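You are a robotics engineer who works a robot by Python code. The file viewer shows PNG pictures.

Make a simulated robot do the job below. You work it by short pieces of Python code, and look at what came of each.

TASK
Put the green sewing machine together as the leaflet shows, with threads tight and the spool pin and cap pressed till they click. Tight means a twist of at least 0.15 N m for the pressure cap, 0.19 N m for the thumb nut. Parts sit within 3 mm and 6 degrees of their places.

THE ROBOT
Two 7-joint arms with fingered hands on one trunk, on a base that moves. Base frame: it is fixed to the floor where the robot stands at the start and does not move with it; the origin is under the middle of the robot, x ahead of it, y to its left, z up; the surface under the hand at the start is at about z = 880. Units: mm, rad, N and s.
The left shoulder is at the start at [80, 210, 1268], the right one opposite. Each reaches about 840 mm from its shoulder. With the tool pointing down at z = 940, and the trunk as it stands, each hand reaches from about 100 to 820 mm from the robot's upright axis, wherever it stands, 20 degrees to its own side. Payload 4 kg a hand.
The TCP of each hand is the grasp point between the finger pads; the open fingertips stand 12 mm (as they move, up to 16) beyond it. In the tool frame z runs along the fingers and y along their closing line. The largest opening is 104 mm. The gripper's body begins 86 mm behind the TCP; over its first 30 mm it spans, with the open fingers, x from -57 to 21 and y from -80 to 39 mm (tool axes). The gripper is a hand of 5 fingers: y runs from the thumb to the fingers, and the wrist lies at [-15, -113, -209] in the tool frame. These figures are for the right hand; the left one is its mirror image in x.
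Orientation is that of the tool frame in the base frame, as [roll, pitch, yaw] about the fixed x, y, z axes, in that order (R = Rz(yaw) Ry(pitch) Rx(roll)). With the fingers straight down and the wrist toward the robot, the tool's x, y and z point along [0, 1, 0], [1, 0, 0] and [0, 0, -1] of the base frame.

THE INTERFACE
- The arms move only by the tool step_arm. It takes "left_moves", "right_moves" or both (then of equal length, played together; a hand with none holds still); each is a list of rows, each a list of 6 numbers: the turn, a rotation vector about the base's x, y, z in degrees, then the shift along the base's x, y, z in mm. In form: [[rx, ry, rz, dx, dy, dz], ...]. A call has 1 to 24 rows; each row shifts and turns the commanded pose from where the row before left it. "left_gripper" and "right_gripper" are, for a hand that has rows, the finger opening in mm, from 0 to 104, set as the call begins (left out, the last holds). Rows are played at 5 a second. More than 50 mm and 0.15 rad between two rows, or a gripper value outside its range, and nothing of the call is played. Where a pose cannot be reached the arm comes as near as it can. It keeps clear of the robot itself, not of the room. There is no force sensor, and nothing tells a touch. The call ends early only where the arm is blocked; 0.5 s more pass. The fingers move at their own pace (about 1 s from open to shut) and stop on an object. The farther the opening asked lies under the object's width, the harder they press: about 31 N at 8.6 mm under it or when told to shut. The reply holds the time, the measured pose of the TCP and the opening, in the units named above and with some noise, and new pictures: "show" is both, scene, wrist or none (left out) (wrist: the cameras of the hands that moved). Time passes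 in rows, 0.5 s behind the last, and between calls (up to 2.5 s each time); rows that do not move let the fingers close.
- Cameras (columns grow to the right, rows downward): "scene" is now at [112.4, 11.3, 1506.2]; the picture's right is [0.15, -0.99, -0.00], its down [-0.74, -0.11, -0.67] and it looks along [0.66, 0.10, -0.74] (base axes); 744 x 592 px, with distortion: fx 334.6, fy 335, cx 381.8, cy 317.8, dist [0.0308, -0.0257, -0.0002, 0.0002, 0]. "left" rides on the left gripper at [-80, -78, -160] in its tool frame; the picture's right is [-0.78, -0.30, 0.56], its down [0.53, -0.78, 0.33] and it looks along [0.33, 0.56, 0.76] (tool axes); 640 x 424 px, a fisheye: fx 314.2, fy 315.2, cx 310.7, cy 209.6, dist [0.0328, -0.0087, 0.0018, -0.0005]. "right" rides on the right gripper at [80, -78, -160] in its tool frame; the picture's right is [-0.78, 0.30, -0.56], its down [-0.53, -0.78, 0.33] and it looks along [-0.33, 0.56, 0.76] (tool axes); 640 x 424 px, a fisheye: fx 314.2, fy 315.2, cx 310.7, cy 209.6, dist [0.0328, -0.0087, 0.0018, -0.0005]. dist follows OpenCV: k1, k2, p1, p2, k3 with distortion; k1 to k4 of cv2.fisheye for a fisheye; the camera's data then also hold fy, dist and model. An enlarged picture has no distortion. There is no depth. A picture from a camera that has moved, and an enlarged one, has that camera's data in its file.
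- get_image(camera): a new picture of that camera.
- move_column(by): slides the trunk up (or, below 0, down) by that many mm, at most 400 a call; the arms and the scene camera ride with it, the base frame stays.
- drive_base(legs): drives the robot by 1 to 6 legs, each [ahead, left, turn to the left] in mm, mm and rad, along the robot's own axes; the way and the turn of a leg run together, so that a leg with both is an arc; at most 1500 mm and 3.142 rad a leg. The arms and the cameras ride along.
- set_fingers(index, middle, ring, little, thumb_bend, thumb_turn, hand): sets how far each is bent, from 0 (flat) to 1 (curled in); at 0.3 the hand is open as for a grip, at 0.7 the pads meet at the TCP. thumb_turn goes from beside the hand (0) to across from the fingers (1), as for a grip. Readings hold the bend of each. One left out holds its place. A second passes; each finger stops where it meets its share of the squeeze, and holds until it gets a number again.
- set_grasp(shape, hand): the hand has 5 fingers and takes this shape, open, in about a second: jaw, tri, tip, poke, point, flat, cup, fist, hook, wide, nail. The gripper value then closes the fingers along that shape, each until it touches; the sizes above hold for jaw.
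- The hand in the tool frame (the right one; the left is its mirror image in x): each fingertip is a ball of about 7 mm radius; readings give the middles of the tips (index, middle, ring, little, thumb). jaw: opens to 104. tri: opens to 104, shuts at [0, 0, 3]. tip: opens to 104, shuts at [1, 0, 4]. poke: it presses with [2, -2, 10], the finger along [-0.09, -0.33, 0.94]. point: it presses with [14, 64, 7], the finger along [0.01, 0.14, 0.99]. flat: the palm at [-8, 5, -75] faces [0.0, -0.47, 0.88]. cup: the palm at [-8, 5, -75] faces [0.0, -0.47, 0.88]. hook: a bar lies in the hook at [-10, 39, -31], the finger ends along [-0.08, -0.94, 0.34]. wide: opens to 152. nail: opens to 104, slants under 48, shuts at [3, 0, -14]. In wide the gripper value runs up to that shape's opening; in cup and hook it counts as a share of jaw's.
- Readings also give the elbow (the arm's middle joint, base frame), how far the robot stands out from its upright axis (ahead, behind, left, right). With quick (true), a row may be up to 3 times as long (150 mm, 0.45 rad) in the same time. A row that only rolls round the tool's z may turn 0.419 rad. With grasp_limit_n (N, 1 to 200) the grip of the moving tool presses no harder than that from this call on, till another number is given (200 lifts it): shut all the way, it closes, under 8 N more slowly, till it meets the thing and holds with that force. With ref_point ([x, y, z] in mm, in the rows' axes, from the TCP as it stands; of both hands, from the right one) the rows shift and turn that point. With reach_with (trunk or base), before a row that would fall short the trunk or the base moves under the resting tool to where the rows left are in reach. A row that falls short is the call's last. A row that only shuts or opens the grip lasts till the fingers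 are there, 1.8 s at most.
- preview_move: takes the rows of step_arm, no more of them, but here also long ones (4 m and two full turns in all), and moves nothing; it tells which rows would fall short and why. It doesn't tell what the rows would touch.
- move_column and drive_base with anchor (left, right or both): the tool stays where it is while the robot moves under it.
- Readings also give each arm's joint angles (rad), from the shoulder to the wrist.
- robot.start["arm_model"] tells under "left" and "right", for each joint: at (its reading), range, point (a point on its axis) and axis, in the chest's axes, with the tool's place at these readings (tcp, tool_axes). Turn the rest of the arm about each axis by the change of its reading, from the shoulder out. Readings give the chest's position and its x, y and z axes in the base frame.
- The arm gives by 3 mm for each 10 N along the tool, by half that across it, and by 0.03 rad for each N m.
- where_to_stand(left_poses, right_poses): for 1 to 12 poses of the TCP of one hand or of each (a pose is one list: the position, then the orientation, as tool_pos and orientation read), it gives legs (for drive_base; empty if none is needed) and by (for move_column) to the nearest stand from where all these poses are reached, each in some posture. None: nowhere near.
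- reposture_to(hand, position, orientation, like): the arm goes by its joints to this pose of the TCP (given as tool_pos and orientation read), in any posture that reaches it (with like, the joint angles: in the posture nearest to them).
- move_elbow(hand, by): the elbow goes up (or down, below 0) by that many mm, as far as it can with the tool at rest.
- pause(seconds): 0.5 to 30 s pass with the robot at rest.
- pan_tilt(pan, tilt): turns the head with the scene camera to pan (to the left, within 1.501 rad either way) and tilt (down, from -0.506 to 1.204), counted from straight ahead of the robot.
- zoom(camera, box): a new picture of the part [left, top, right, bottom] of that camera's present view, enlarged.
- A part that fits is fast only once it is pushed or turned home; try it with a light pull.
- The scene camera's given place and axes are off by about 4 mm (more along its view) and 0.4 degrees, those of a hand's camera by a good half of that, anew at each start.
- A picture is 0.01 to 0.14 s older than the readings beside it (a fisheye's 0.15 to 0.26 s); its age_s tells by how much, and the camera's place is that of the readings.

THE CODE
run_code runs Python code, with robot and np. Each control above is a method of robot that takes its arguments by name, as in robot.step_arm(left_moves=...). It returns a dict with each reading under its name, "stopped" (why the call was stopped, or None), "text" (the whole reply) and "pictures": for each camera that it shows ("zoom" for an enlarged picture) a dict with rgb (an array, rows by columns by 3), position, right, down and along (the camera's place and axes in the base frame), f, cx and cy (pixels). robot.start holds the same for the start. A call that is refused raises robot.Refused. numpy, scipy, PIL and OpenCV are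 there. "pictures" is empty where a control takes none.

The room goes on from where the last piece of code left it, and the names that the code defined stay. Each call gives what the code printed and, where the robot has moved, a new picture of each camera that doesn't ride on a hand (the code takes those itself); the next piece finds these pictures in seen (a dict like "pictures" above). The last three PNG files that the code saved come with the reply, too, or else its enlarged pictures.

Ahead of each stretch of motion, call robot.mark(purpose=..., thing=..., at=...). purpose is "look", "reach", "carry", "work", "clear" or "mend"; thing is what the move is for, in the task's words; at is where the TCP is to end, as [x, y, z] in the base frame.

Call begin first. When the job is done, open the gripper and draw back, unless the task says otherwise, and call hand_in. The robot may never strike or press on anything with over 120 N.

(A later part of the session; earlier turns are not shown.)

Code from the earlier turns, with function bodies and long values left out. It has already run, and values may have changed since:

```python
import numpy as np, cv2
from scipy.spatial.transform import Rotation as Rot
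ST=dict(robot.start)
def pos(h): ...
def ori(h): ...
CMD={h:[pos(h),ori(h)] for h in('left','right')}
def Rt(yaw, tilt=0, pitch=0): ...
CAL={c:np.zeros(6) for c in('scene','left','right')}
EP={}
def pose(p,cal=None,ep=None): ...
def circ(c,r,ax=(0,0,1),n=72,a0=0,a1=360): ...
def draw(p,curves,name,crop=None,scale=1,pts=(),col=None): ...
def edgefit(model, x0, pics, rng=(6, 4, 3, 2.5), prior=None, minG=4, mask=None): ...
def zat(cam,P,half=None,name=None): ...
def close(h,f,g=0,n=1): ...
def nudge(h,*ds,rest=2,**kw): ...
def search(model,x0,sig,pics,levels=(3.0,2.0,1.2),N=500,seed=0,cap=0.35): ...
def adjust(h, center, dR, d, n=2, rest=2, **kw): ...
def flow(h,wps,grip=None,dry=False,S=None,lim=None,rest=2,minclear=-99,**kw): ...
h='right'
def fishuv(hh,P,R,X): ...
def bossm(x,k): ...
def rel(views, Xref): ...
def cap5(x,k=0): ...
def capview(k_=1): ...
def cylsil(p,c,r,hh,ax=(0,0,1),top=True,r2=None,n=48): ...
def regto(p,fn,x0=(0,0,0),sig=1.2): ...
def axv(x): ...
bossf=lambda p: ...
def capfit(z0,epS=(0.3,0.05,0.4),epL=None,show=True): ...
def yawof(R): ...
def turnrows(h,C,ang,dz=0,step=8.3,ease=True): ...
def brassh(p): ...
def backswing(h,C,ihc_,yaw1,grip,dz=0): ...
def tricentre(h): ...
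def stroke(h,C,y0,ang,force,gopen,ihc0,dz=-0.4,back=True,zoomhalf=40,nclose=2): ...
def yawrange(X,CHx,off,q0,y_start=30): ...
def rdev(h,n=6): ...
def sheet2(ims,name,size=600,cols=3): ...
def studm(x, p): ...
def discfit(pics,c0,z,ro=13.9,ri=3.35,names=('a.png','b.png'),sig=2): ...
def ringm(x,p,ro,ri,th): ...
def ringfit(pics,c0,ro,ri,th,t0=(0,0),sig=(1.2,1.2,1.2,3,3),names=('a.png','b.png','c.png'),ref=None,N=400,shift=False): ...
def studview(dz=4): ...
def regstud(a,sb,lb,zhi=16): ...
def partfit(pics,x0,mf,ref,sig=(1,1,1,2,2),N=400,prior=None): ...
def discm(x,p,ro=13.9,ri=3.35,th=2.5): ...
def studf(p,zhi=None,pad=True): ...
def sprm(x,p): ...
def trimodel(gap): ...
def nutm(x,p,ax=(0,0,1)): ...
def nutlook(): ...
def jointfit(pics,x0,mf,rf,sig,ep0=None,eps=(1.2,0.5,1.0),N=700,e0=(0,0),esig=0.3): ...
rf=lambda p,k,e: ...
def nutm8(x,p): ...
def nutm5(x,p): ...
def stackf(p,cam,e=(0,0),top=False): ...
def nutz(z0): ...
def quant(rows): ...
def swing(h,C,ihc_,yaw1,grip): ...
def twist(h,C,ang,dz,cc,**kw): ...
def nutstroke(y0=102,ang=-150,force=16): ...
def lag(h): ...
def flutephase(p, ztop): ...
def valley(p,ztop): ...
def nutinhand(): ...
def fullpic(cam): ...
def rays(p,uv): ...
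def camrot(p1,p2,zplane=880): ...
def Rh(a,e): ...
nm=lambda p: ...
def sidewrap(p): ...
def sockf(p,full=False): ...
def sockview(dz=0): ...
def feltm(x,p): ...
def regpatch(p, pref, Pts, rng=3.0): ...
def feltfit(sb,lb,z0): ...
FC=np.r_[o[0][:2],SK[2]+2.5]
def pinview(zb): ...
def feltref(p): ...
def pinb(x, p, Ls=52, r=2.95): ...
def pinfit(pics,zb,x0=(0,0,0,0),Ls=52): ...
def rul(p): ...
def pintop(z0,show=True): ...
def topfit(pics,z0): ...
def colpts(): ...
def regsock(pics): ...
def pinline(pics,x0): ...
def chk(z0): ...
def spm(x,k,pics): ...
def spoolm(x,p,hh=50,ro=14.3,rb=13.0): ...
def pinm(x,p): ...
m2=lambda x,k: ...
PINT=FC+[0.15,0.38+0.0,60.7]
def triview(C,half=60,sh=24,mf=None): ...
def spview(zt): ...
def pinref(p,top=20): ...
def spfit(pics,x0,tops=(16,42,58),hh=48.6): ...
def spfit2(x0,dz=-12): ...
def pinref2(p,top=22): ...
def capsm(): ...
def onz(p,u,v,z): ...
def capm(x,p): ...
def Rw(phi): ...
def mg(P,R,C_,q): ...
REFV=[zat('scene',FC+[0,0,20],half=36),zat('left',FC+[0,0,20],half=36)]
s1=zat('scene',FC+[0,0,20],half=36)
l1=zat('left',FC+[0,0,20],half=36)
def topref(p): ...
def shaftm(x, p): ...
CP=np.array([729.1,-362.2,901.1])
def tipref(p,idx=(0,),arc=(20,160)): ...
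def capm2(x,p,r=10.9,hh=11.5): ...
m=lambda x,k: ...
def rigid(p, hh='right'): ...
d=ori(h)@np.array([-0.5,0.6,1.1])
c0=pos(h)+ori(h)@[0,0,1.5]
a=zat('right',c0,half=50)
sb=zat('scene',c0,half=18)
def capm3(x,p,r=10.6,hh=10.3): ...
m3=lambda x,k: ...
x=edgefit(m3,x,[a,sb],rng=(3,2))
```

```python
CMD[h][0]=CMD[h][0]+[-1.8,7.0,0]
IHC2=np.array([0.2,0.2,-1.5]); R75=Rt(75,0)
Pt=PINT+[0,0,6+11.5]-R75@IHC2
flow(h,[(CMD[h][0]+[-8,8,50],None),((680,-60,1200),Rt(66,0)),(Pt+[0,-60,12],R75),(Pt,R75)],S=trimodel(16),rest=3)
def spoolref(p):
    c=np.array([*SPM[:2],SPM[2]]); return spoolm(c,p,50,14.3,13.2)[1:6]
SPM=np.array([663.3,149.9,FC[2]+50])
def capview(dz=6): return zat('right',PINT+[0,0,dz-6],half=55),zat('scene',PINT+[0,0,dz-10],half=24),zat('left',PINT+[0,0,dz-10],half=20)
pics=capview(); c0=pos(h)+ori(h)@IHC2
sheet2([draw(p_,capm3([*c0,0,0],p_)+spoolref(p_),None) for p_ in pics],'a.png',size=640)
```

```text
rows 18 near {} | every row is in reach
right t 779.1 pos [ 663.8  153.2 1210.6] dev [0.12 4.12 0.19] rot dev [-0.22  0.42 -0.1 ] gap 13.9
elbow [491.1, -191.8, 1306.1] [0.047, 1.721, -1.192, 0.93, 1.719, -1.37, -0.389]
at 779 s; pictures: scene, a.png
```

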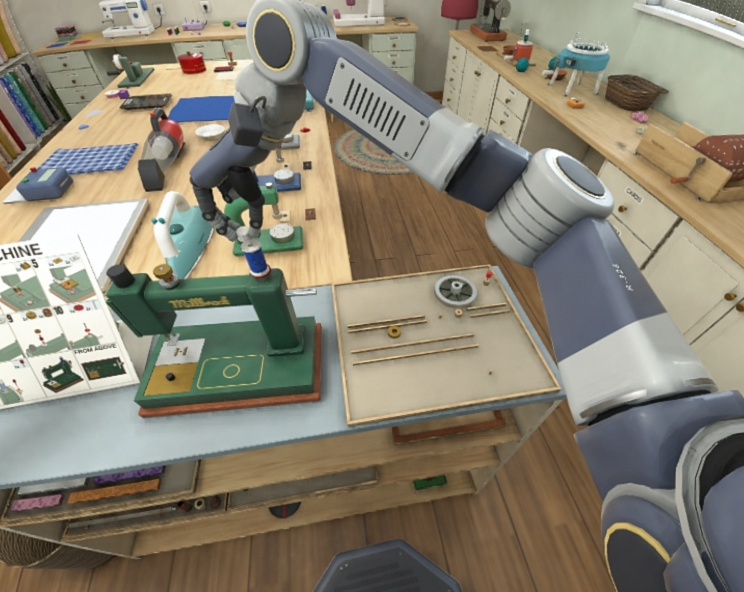

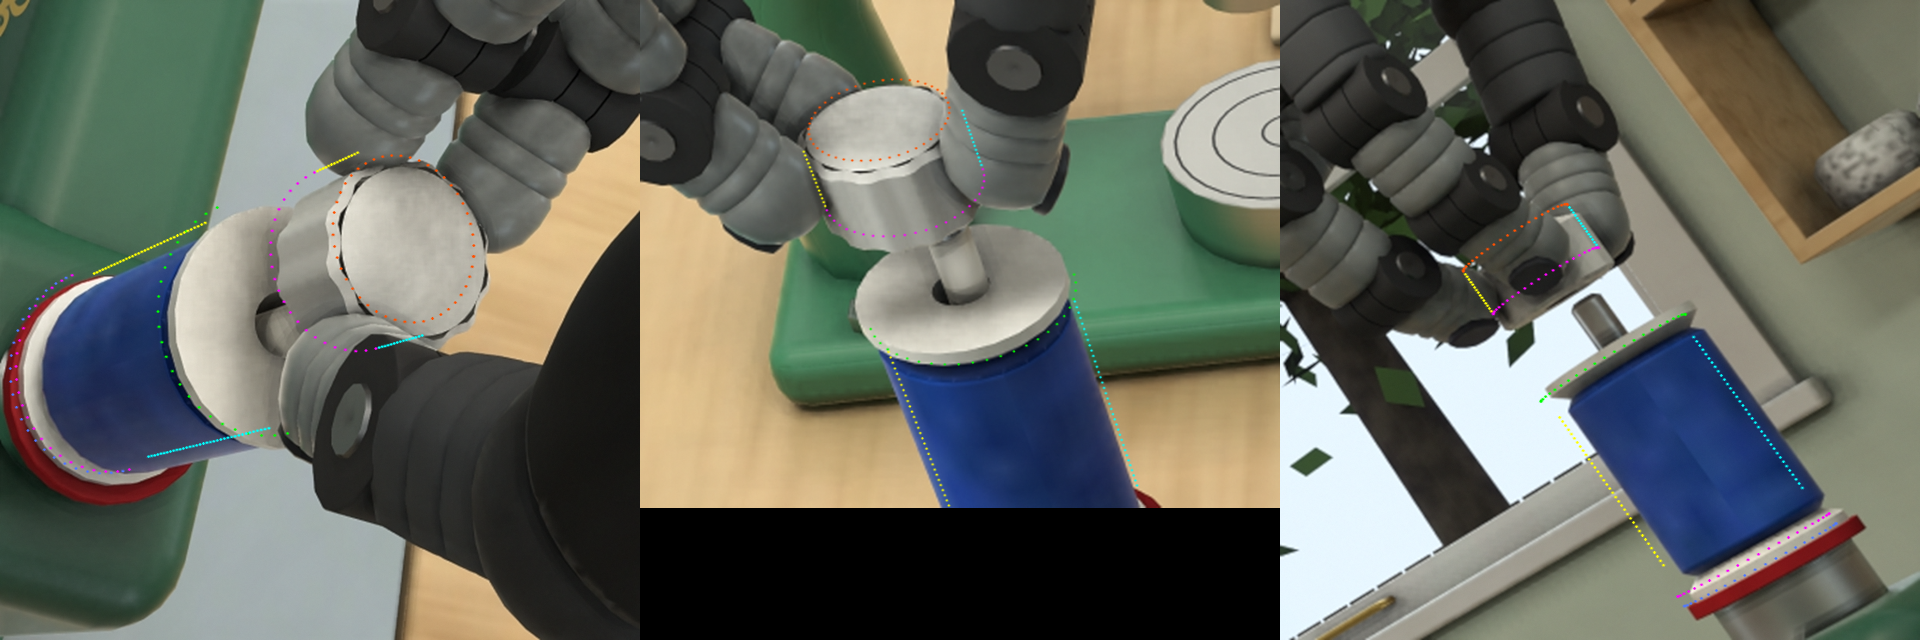

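```python
def ptop(p,full=True):
    o=cylsil(p,PINT-[0,0,0.7],2.95,8.5); s=[np.linspace(q[0],q[-1],16) for q in o[2:]]
    return s+([o[0]] if full else [])
def fref(p):
    if pose(p)[0][2]<1200: return feltref(p)
    s=cylsil(p,FC,16,2.5,top=False); return [s[0],s[1]]
RP=[s1,REFV[0],l1,REFV[1]]
for p_ in RP: regto(p_,lambda p:ptop(p)*2+fref(p),sig=1.2)
def spm2(x,p):
    o=spoolm(x[:5],p,50,x[5],13.2); return o[:6]
m=lambda x,k:spm2(x,RP[k]); x=search(m,[*SPM,0,0,14.3],[.7,.7,.5,.7,.7,.1],RP,N=300); x=edgefit(m,x,RP,rng=(2.5,2)); SPM5=x; print(x[:3]-PINT)
sheet2([draw(p_,m(x,k)+ptop(p_)+fref(p_),None) for k,p_ in enumerate(RP)],'a.png',size=700,cols=2)
```

```text
search [0.99 0.29] 170.3
fit [0.91 0.32] med res 0.2 n 179
search [0.48 0.61] 142.6
fit [0.49 0.58] med res 0.44 n 171
search [-1.31 -0.7 ] 155.4
fit [-1.2  -0.92] med res 0.17 n 178
search [-1.1   1.69] 153.9
fit [-0.98  1.41] med res 0.18 n 147
search [ 663.05  150.14 1183.38    0.32    0.33   14.29] 647.7
fit [ 663.1   150.04 1183.5     0.39    0.17   14.5 ] med res 0.59 n 695
[ -0.44   0.71 -10.91]
at 779 s; pictures: a.png
```

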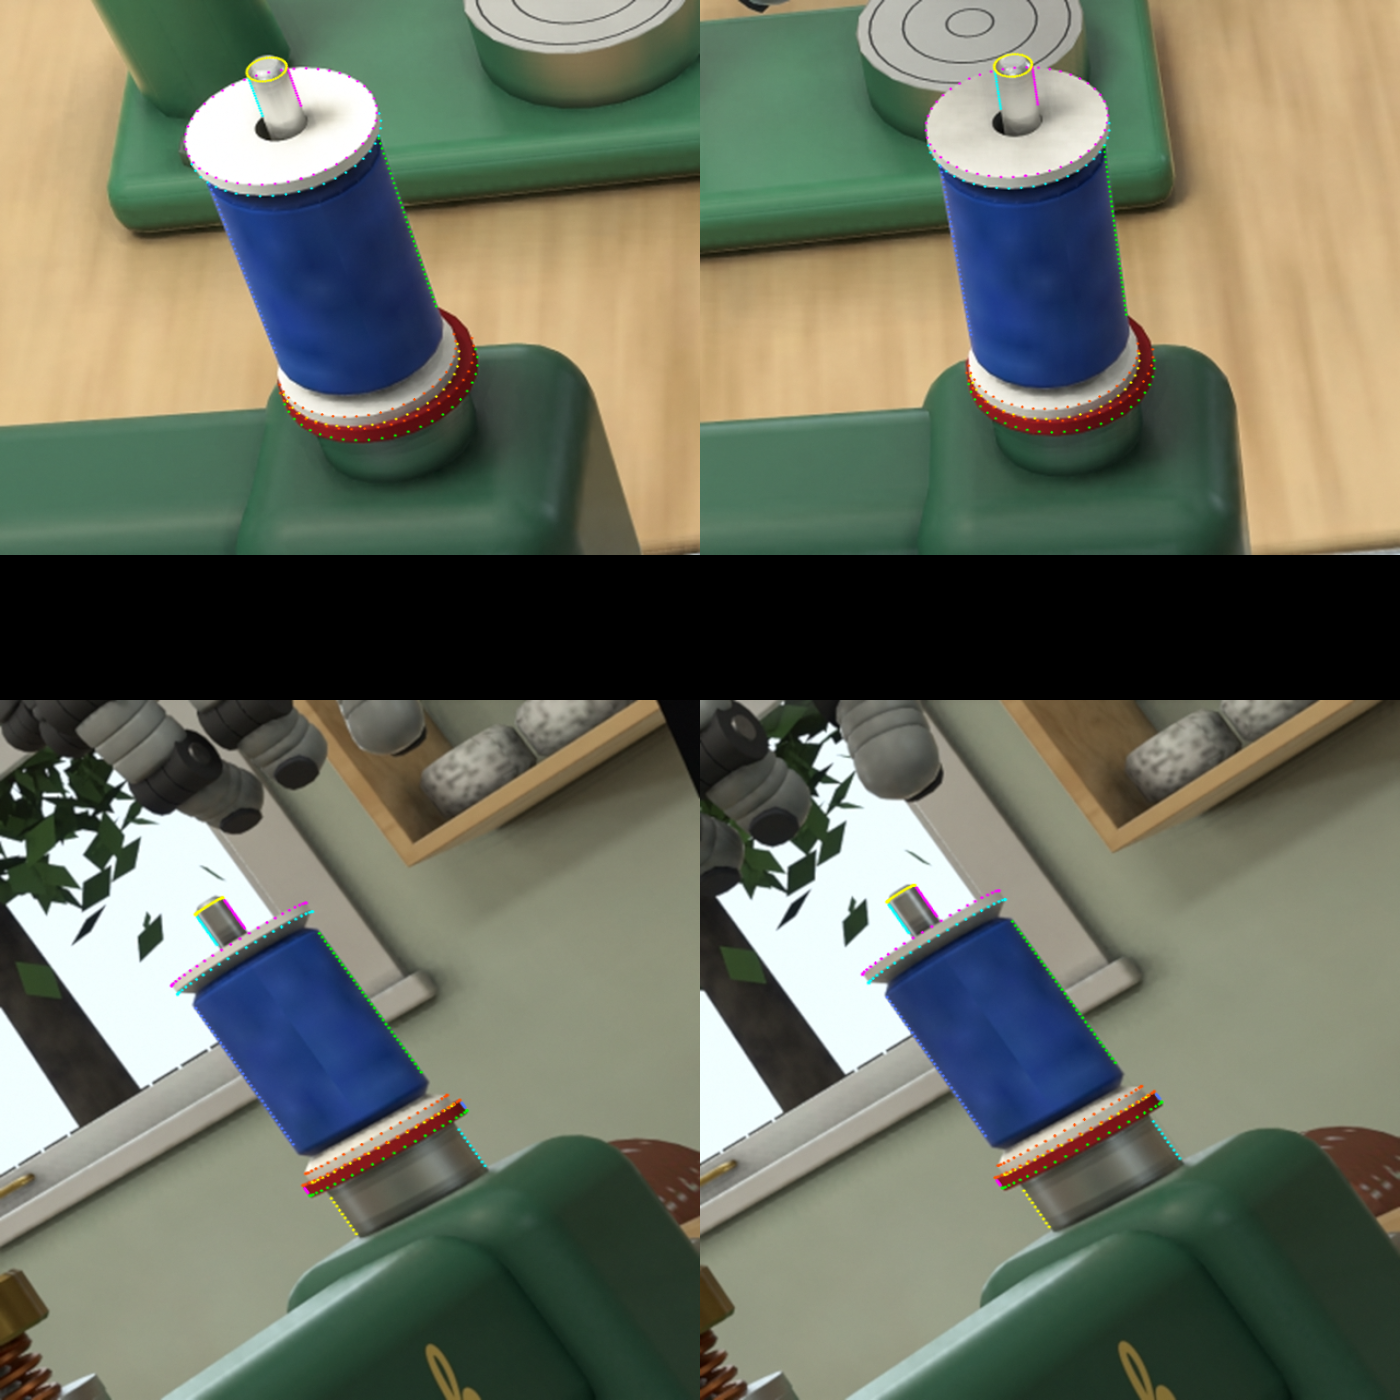

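```python
def spoolref(p):
    o=spoolm(SPM5[:5],p,50,14.45,13.2); cam=p['cam']
    if cam=='left': return [o[0],o[4],o[5]]+ptop(p,False)+feltref(p)[:2]
    c=SPM5[:3]; v=pose(p)[0]-c; az=np.degrees(np.arctan2(v[1],v[0]))
    if cam=='scene': return [circ(c,14.45,n=60,a0=az-125,a1=az+125),o[1],o[4],o[5]]
    return [circ(c,14.45,n=50,a0=az-100,a1=az+60),o[1],o[5]]
def capm4(x,p):
    ax=axv(x[3:5]); c=np.array(x[:3]); r,hh=x[5],x[6]; s=cylsil(p,c-ax*1.0,r,hh-1,ax); o=[s[1],s[2],s[3]]
    return o+([circ(c,9.2,ax,n=48)] if (pose(p)[0]-c)@ax>40 else [])
def capfit(pics,x0,sig=(1.5,1.5,1.5,2.5,2.5,0.2,0.4)):
    for p_,s_ in zip(pics,(2.0,0.8,1.5)): regto(p_,spoolref,sig=s_)
    m=lambda x,k:capm4(x,pics[k]); x=search(m,x0,sig,pics,N=500); x=edgefit(m,x,pics,rng=(3,2),prior=[9,9,9,20,20,0.5,1])
    sheet2([draw(p_,m(x,k)+spoolref(p_),None) for k,p_ in enumerate(pics)],'a.png',size=640)
    print('cap bottom - pin top',x[:3]-axv(x[3:5])*x[6]-PINT,'lean',x[3:5]); return x
xc=capfit(pics,[*(c0+[0,0.5,-2]),0,0,10.6,12])
```

```text
search [-1.91  0.67] 94.6
fit [-1.9   0.79] med res 0.61 n 100
search [0.73 0.37] 136.4
fit [0.69 0.44] med res 0.41 n 135
search [-1.68 -0.48] 157.8
fit [-1.76 -0.47] med res 0.44 n 167
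search [ 664.53  153.88 1209.93   -1.18   -0.64   10.61   12.47] 145.3
Traceback (most recent call last):
  File "code386", line 15, in <module>
    xc=capfit(pics,[*(c0+[0,0.5,-2]),0,0,10.6,12])
  File "code386", line 12, in capfit
    m=lambda x,k:capm4(x,pics[k]); x=search(m,x0,sig,pics,N=500); x=edgefit(m,x,pics,rng=(3,2),prior=[9,9,9,20,20,0.5,1])
                                                                    ~~~~~~~^^^^^^^^^^^^^^^^^^^^^^^^^^^^^^^^^^^^^^^^^^^^^^
  File "code19", line 74, in edgefit
    s=least_squares(f,x,loss='cauchy',f_scale=0.7); x=s.x
  File "code19", line 71, in f
    res=[((pj(pics[k],ms[k][j])-q)*nn).sum(1)[ok] for k,j,q,nn,ok in T]
           ~~~~~~~~~~~~~~~~~~~~^~
ValueError: operands could not be broadcast together with shapes (16,2) (17,2)
at 779 s; pictures: none, as the robot has not moved
```

```python
def capm4(x,p):
    ax=axv(x[3:5]); c=np.array(x[:3]); r,hh=x[5],x[6]; s=cylsil(p,c-ax*1.0,r,hh-1,ax); o=[s[1]]+[np.linspace(q[0],q[-1],14) for q in s[2:]]
    return o+([circ(c,9.2,ax,n=48)] if (pose(p)[0]-c)@ax>40 else [])
xc=capfit(pics,[664.5,153.9,1209.9,-1,-0.5,10.6,12.2])
```

```text
search [-1.91  0.67] 94.6
fit [-1.9   0.79] med res 0.61 n 100
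search [0.73 0.37] 136.4
fit [0.69 0.44] med res 0.41 n 135
search [-1.68 -0.48] 157.8
fit [-1.76 -0.47] med res 0.44 n 167
search [ 664.42  153.9  1210.05   -1.86    2.26   10.68   12.4 ] 138.0
fit [ 664.62  153.85 1209.87   -1.62    1.68   10.81   12.33] med res 0.45 n 177
cap bottom - pin top [1.43 4.16 3.14] lean [-1.62  1.68]
at 779 s; pictures: a.png
```

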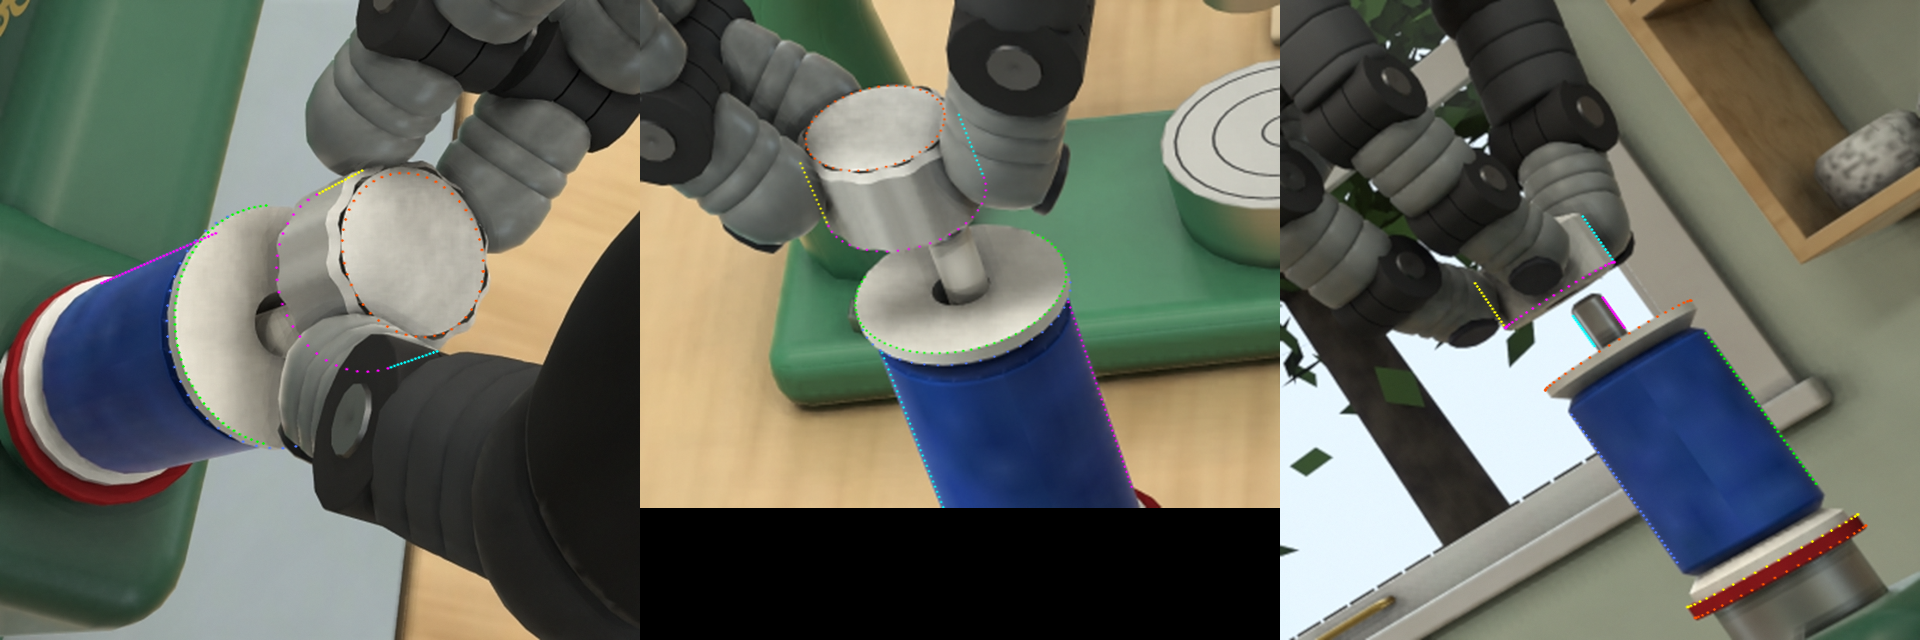

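```python
adjust(h,PINT+[1.4,4.2,3.1],Rot.from_rotvec(np.radians([1.3,1.2,0])).as_matrix(),[-1.2,-3.7,-1.0],n=2,rest=3)
pics=capview(4); xc=capfit(pics,[*(PINT+[0.1,0.2,14.4]),0,0,10.8,12.3])
```

```text
right t 780.2 pos [ 662.2  147.6 1209.4] dev [-0.56  2.52 -0.02] rot dev [-0.08  0.55 -0.05] gap 13.9
search [-0.28  0.37] 95.2
fit [-0.25  0.28] med res 0.36 n 93
search [0.69 0.38] 136.0
fit [0.69 0.44] med res 0.44 n 133
search [-1.54 -0.61] 159.4
fit [-1.64 -0.57] med res 0.46 n 170
search [ 664.51  148.11 1208.48   -1.07    0.6    11.08   12.43] 140.5
fit [ 664.51  148.15 1208.49   -1.93   -0.02   11.07   12.46] med res 0.63 n 186
cap bottom - pin top [ 1.39 -1.17  1.63] lean [-1.93 -0.02]
at 780 s; pictures: scene, a.png
```

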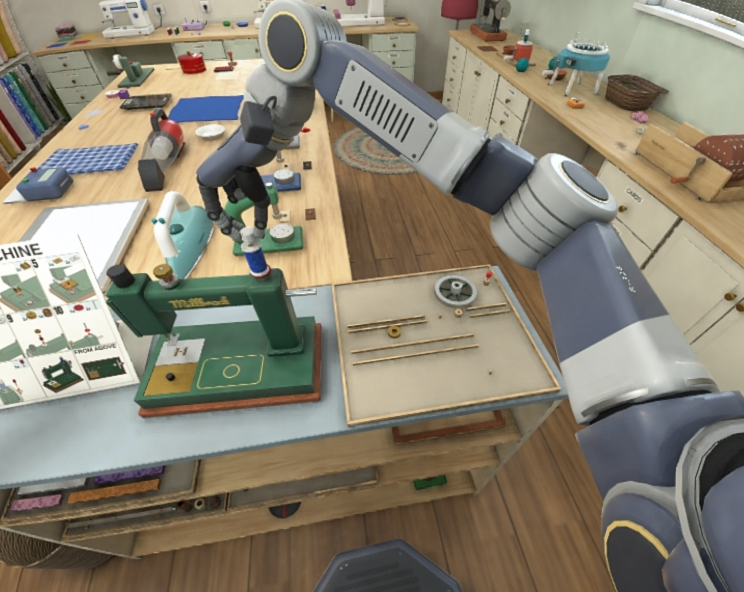

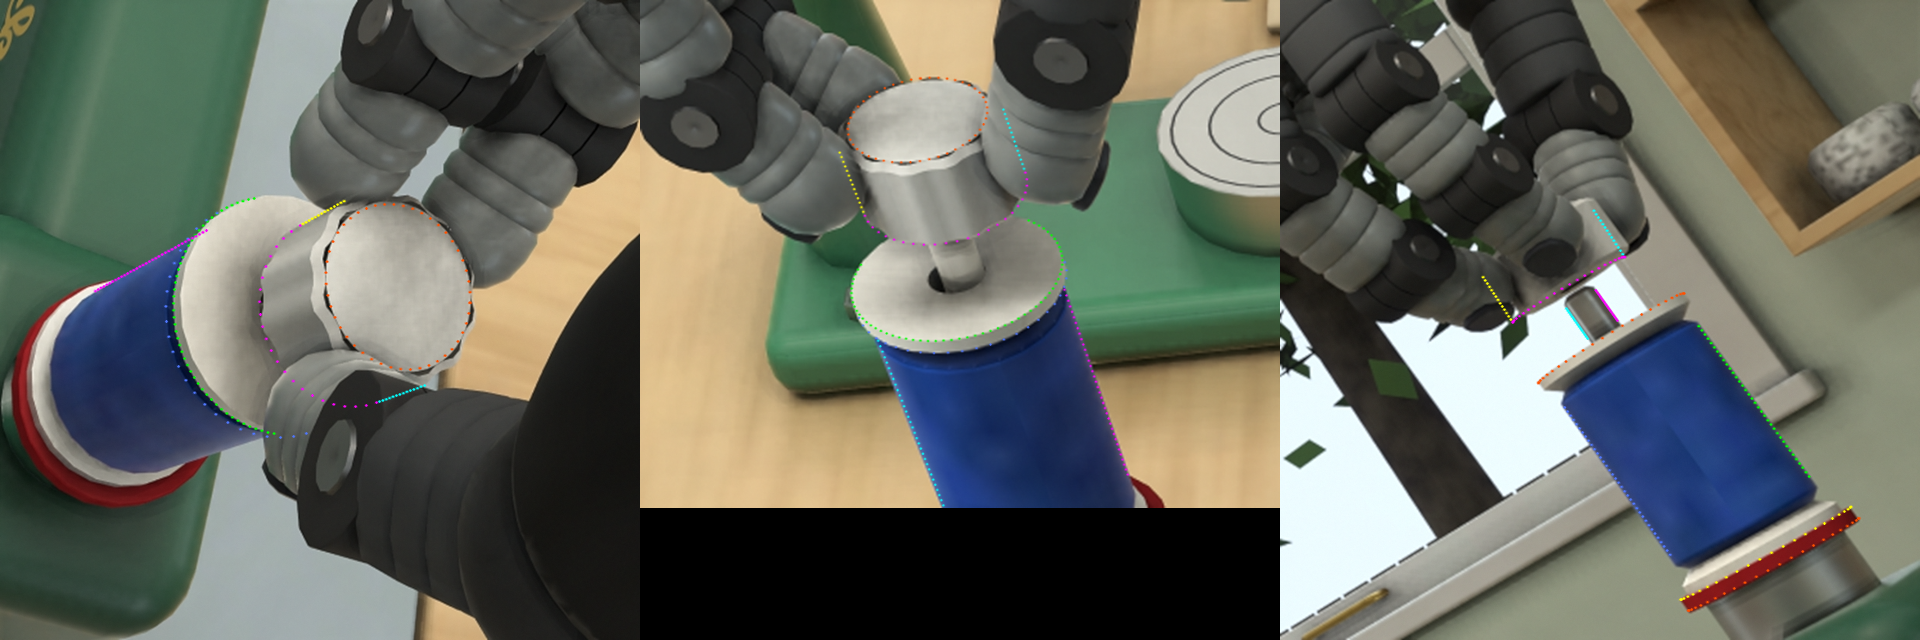

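```python
nudge(h,(-1.2,0.8,-0.5),rest=3)
pics=capview(4); xc=capfit(pics,[*(PINT+[0.1,0,13.5]),-1,0,10.8,12.3])
```

```text
right t 781.1 pos [ 660.9  146.9 1207.6] dev [-0.66  1.02 -1.32] rot dev [-0.06  0.42 -0.05] gap 13.9
search [-1.17  0.67] 90.5
fit [-1.09  0.57] med res 0.38 n 89
search [0.75 0.38] 132.4
fit [0.73 0.45] med res 0.46 n 130
search [-1.7  -0.46] 158.4
fit [-1.7  -0.43] med res 0.48 n 170
search [ 663.31  148.88 1207.29   -0.47   -0.44   10.87   12.58] 131.5
fit [ 663.29  148.88 1207.26   -0.25    0.22   10.87   12.56] med res 0.47 n 156
cap bottom - pin top [-0.19 -0.49  0.3 ] lean [-0.25  0.22]
at 781 s; pictures: scene, a.png
```

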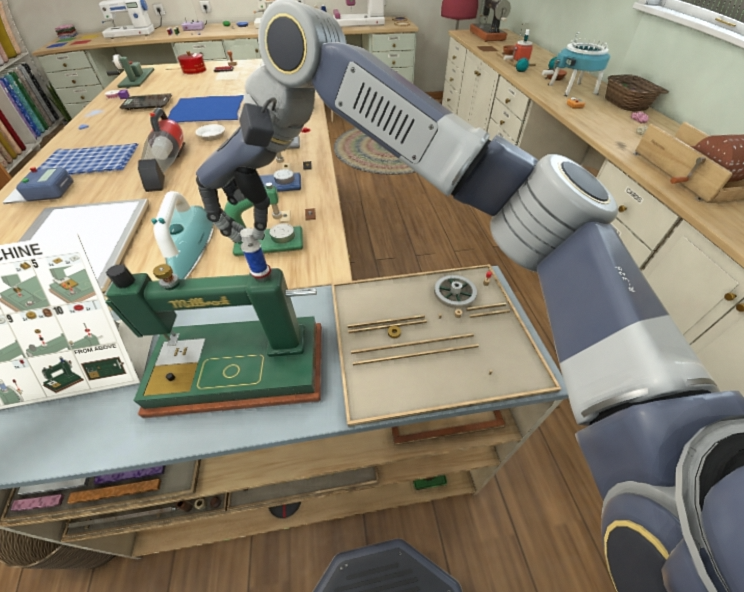

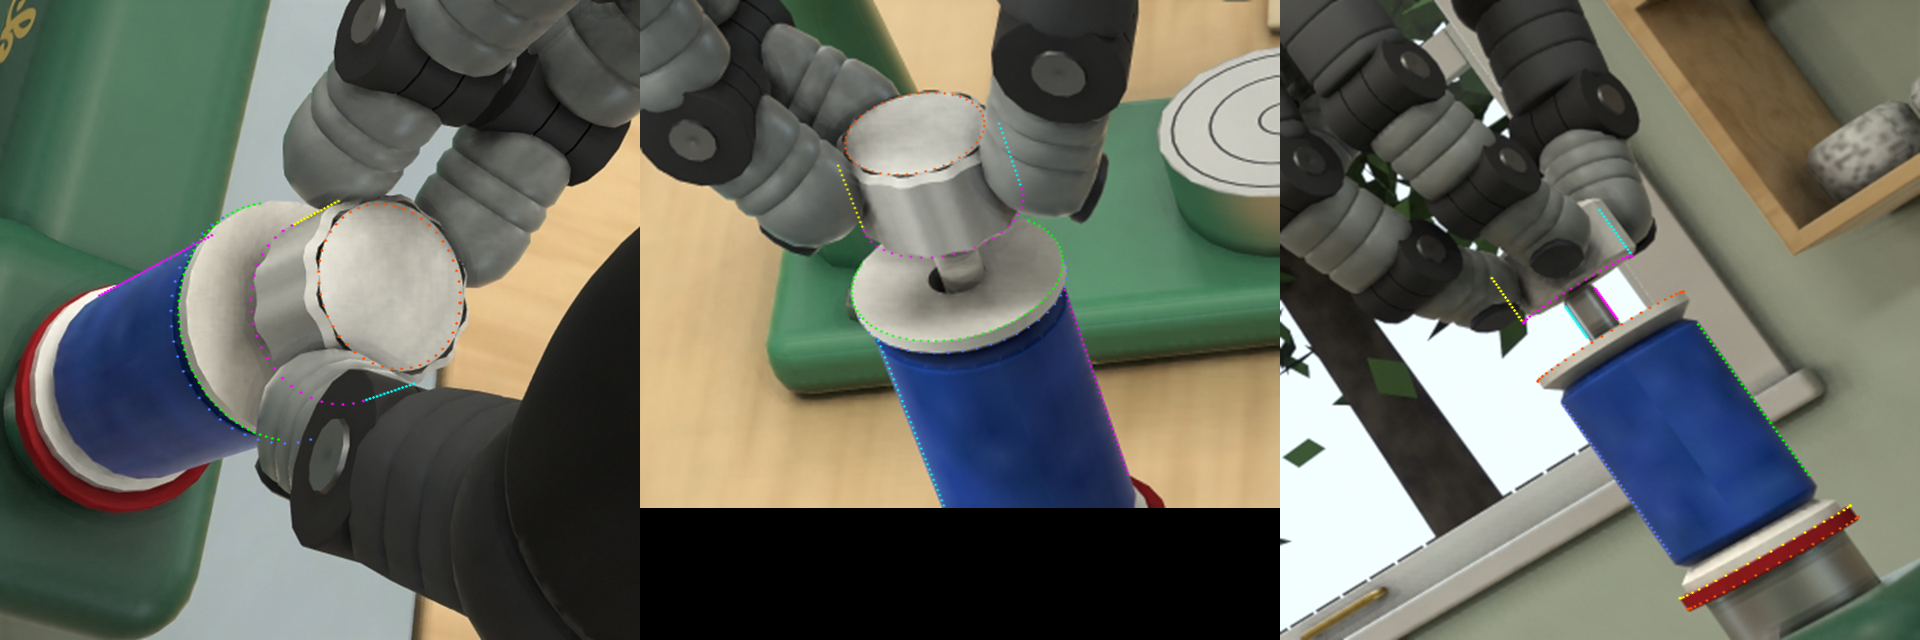

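```python
nudge(h,(0.1,0.3,-1.5),(0,0,-2.5),rest=3)
pics=capview(2); xc=capfit(pics,[*(PINT+[0,0,9.2]),0,0,10.8,12.4])
```

```text
right t 782.2 pos [ 661.4  146.8 1205.8] dev [-0.26  0.62  0.88] rot dev [-0.06  0.42 -0.17] gap 13.6
search [-0.35  0.44] 88.0
fit [-0.3   0.35] med res 0.4 n 88
search [0.66 0.31] 132.7
fit [0.67 0.41] med res 0.45 n 135
search [-1.64  0.95] 158.9
fit [-1.7   1.04] med res 0.45 n 169
search [ 662.66  148.46 1206.63   -5.13   -2.14   10.59   12.59] 132.5
fit [ 662.92  148.43 1206.4    -4.67   -2.28   10.76   12.42] med res 0.51 n 163
cap bottom - pin top [ 0.39 -0.41 -0.38] lean [-4.67 -2.28]
at 782 s; pictures: scene, a.png
```

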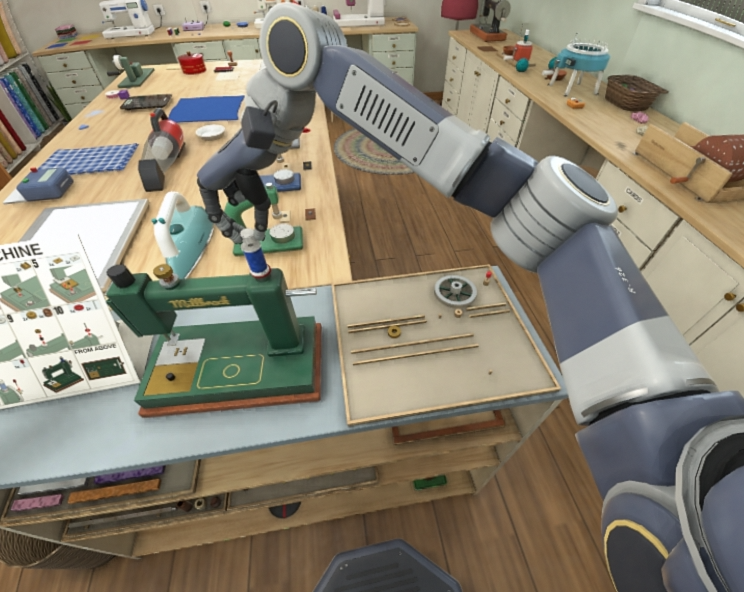

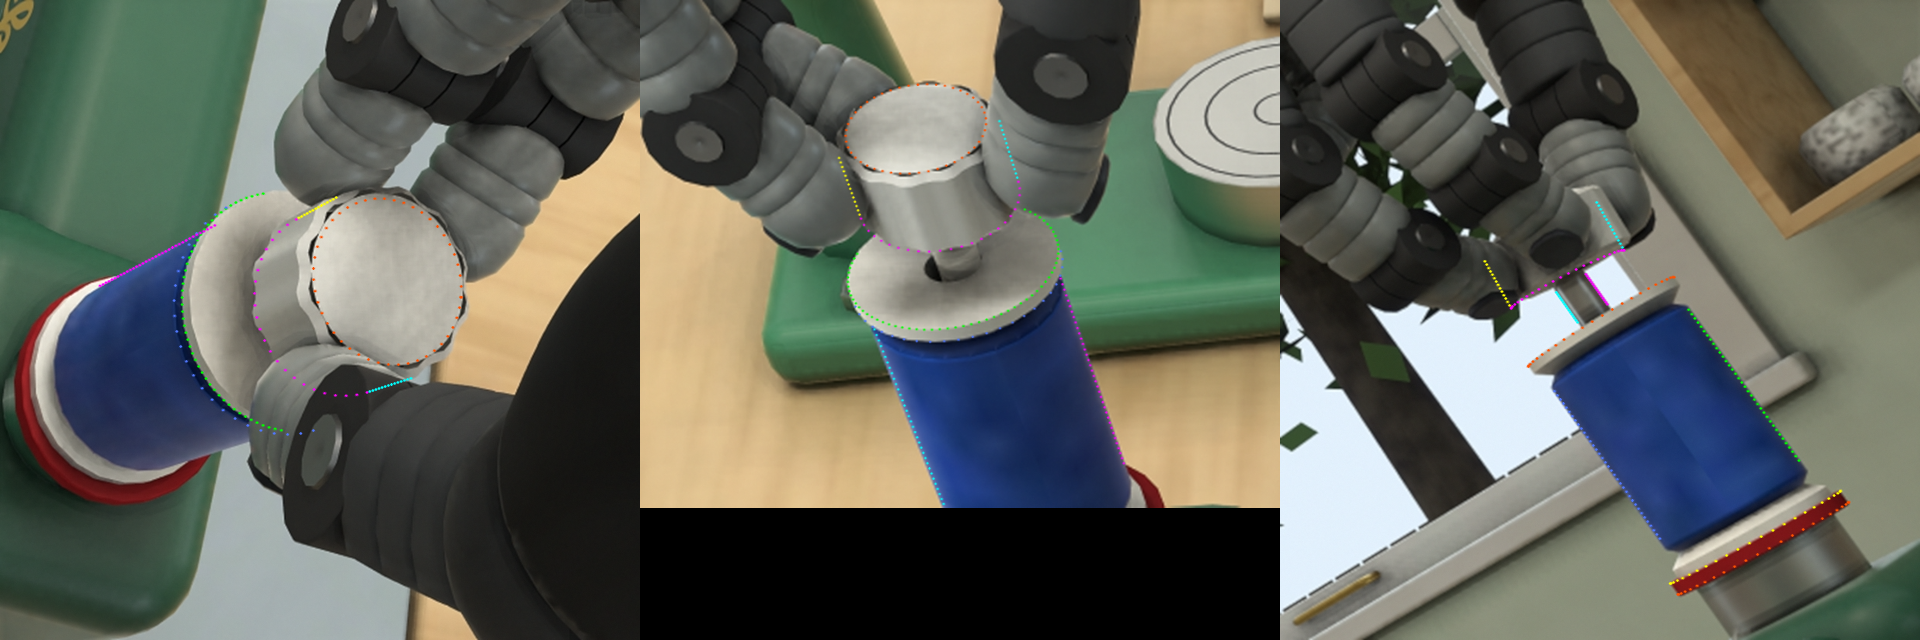

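```python
robot.mark(purpose='mend',thing='white spool cap',at=[662,147.5,1207.5])
nudge(h,(0,0,2.8),(0.45,0.7,0.5),rest=3)
pics=capview(2); xc=capfit(pics,[*(PINT+[0,0,12.6]),-2,-1,10.8,12.4])
```

```text
right t 783.4 pos [ 661.4  148.3 1207.5] dev [-0.71  1.42 -0.72] rot dev [-0.15  0.51  0.01] gap 13.8
search [-0.39  0.07] 88.8
fit [-0.33  0.05] med res 0.42 n 89
search [0.75 0.41] 133.5
fit [0.77 0.44] med res 0.49 n 138
search [-1.74  0.89] 158.7
fit [-1.67  0.98] med res 0.46 n 172
search [ 663.47  148.75 1206.79   -2.14   -1.16   10.83   12.58] 136.5
fit [ 663.29  148.75 1206.79   -2.39   -0.91   10.82   12.51] med res 0.58 n 162
cap bottom - pin top [ 0.27 -0.37 -0.12] lean [-2.39 -0.91]
at 783 s; pictures: scene, a.png
```

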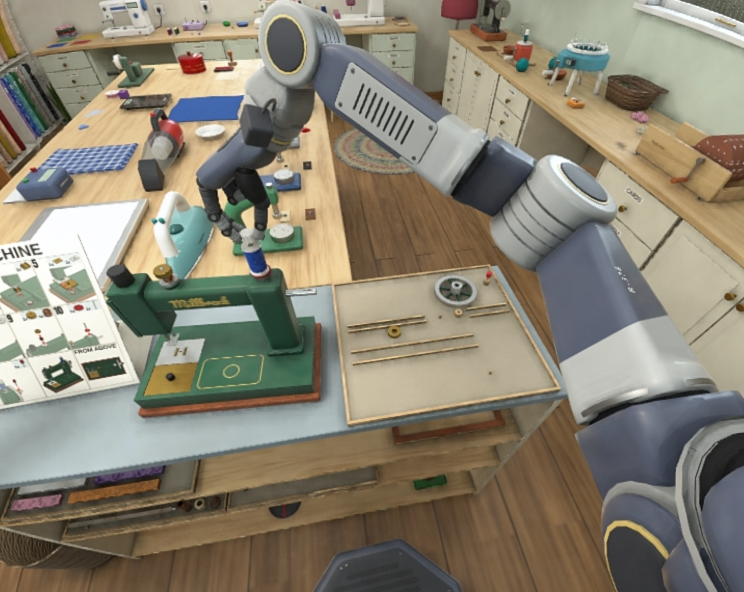

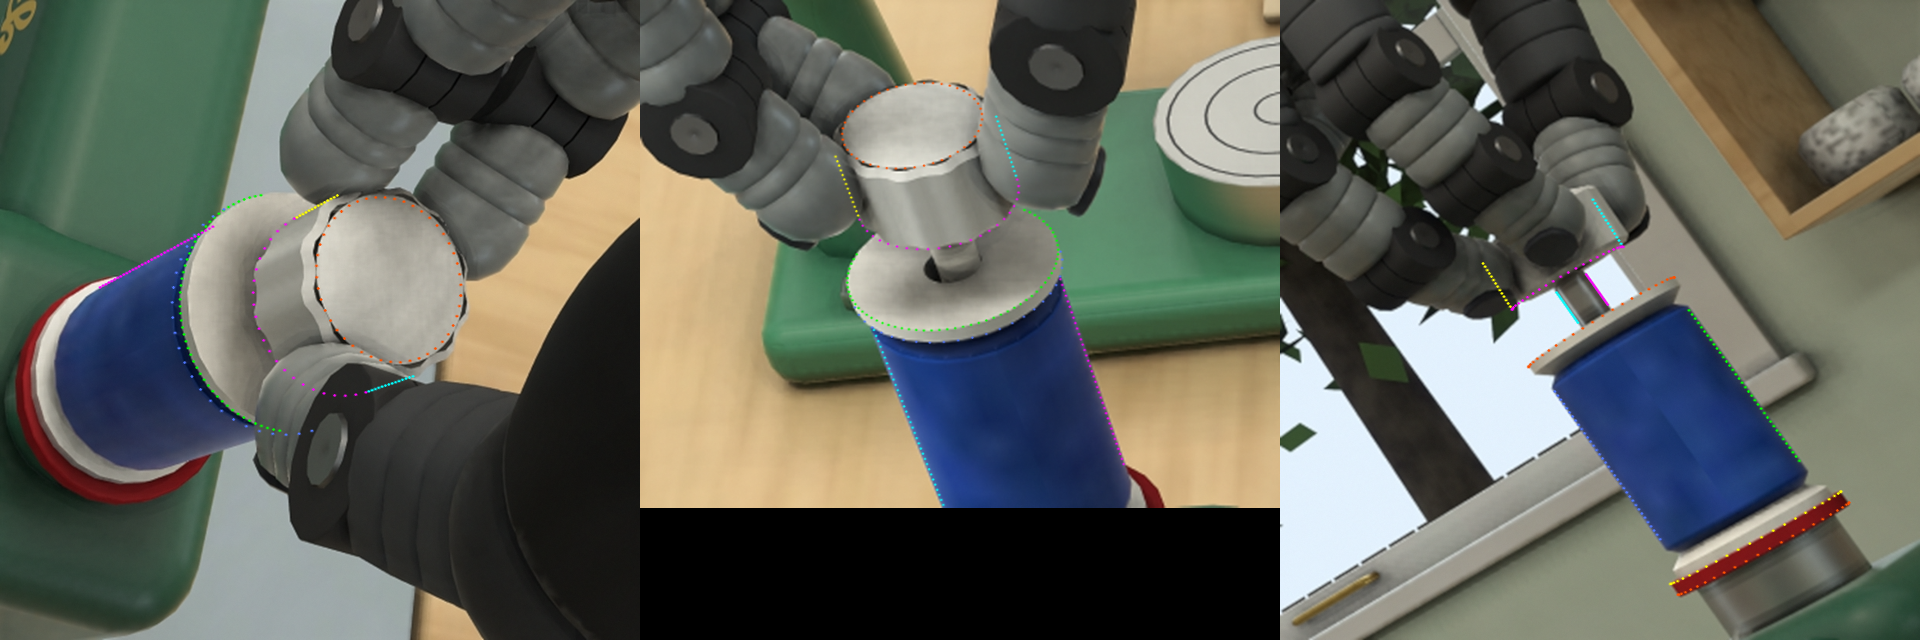

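```python
nudge(h,(0.1,0.1,1.3),rest=3)
pics=capview(2); xc=capfit(pics,[*(PINT+[0.4,0.2,13.4]),-1,0,10.8,12.4])
```

```text
right t 784.3 pos [ 662.   148.8 1207.1] dev [-0.21  1.82 -2.42] rot dev [-0.15  0.51  0.01] gap 14.8
search [1.27 1.06] 92.2
fit [1.33 1.11] med res 0.4 n 90
search [0.81 0.4 ] 135.3
fit [0.77 0.42] med res 0.54 n 139
search [-1.88  0.95] 158.2
fit [-1.79  1.02] med res 0.46 n 167
search [ 663.91  148.8  1207.08   -1.56    0.44   10.83   12.38] 146.1
fit [ 663.83  148.76 1207.18   -1.94   -0.16   10.92   12.55] med res 0.62 n 187
cap bottom - pin top [ 0.71 -0.53  0.23] lean [-1.94 -0.16]
at 784 s; pictures: scene, a.png
```

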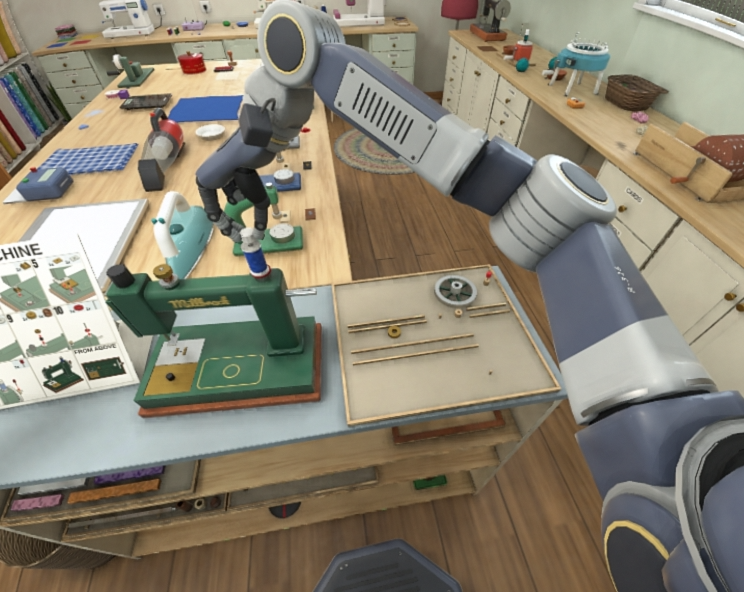

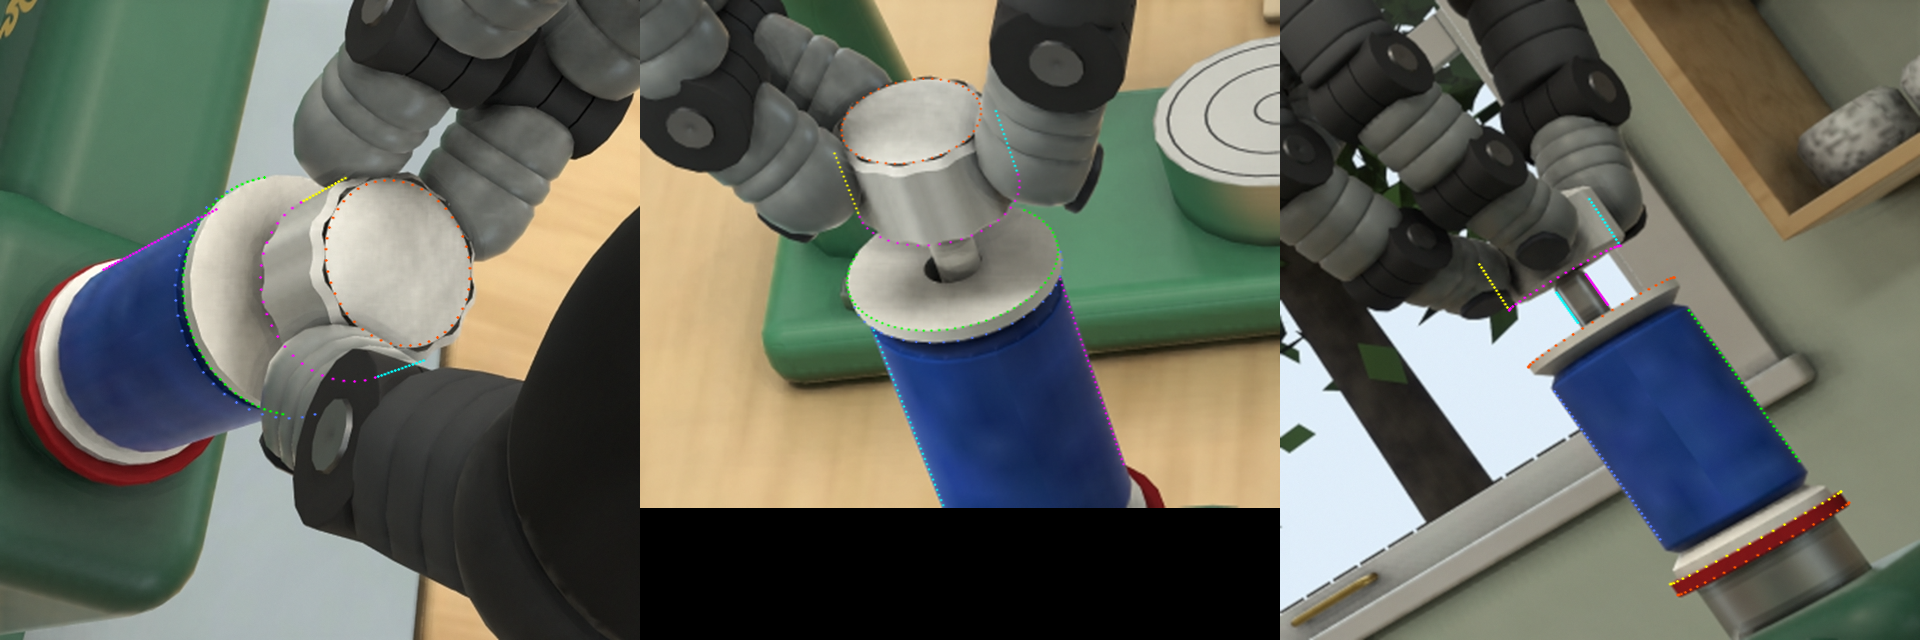

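```python
nudge(h,(-0.25,0.6,0.1),rest=3)
pics=capview(2); xc=capfit(pics,[*(PINT+[0.2,0.1,12.8]),-1,0,10.8,12.4])
```

```text
right t 785.2 pos [ 662.1  148.8 1207.1] dev [ 0.14  1.22 -2.52] rot dev [-0.15  0.51  0.01] gap 14.8
search [1.22 1.16] 91.1
fit [1.28 1.05] med res 0.4 n 90
search [0.68 0.4 ] 135.7
fit [0.68 0.43] med res 0.45 n 137
search [-1.59  0.9 ] 158.6
fit [-1.65  0.97] med res 0.45 n 169
search [ 663.68  148.79 1207.34   -1.22   -0.57   10.69   12.6 ] 143.9
fit [ 663.65  148.84 1207.27   -1.72   -0.36   10.77   12.57] med res 0.66 n 185
cap bottom - pin top [ 0.48 -0.41  0.3 ] lean [-1.72 -0.36]
at 785 s; pictures: scene, a.png
```

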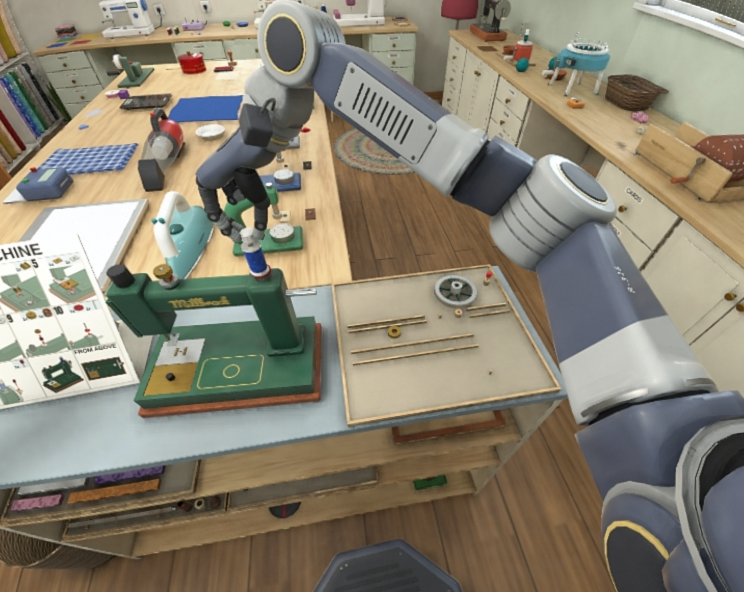

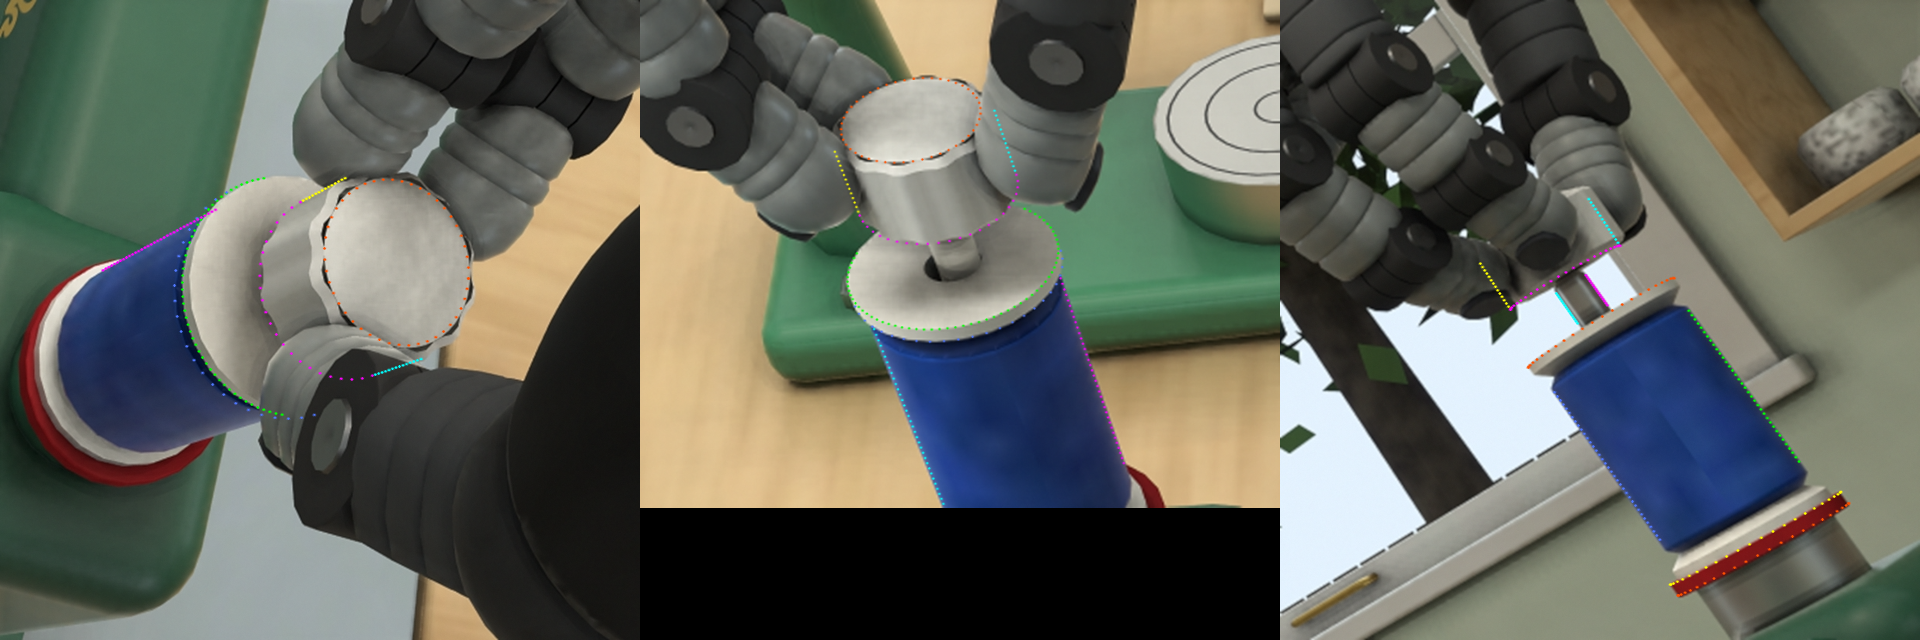

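```python
nudge(h,(-0.1,0.6,-0.3),(0,0.3,-1.2),(0,0,-1.0),rest=3)
pics=capview(2); xc=capfit(pics,[*(PINT+[0.2,0.1,11.6]),-1,0,10.8,12.4])
```

```text
right t 786.5 pos [ 661.4  148.3 1205.7] dev [-0.46 -0.18 -1.42] rot dev [-0.06  0.42 -0.22] gap 14.7
search [0.27 0.56] 84.7
fit [0.31 0.49] med res 0.39 n 88
search [0.73 0.36] 134.8
fit [0.72 0.41] med res 0.45 n 132
search [-1.69  0.86] 156.8
fit [-1.84  1.  ] med res 0.35 n 170
search [ 663.28  150.04 1205.35   -3.7     0.08   10.6    12.7 ] 144.2
fit [ 663.12  150.16 1205.35   -3.72    0.27   10.63   12.59] med res 0.6 n 184
cap bottom - pin top [ 0.4   0.78 -1.63] lean [-3.72  0.27]
at 787 s; pictures: scene, a.png
```

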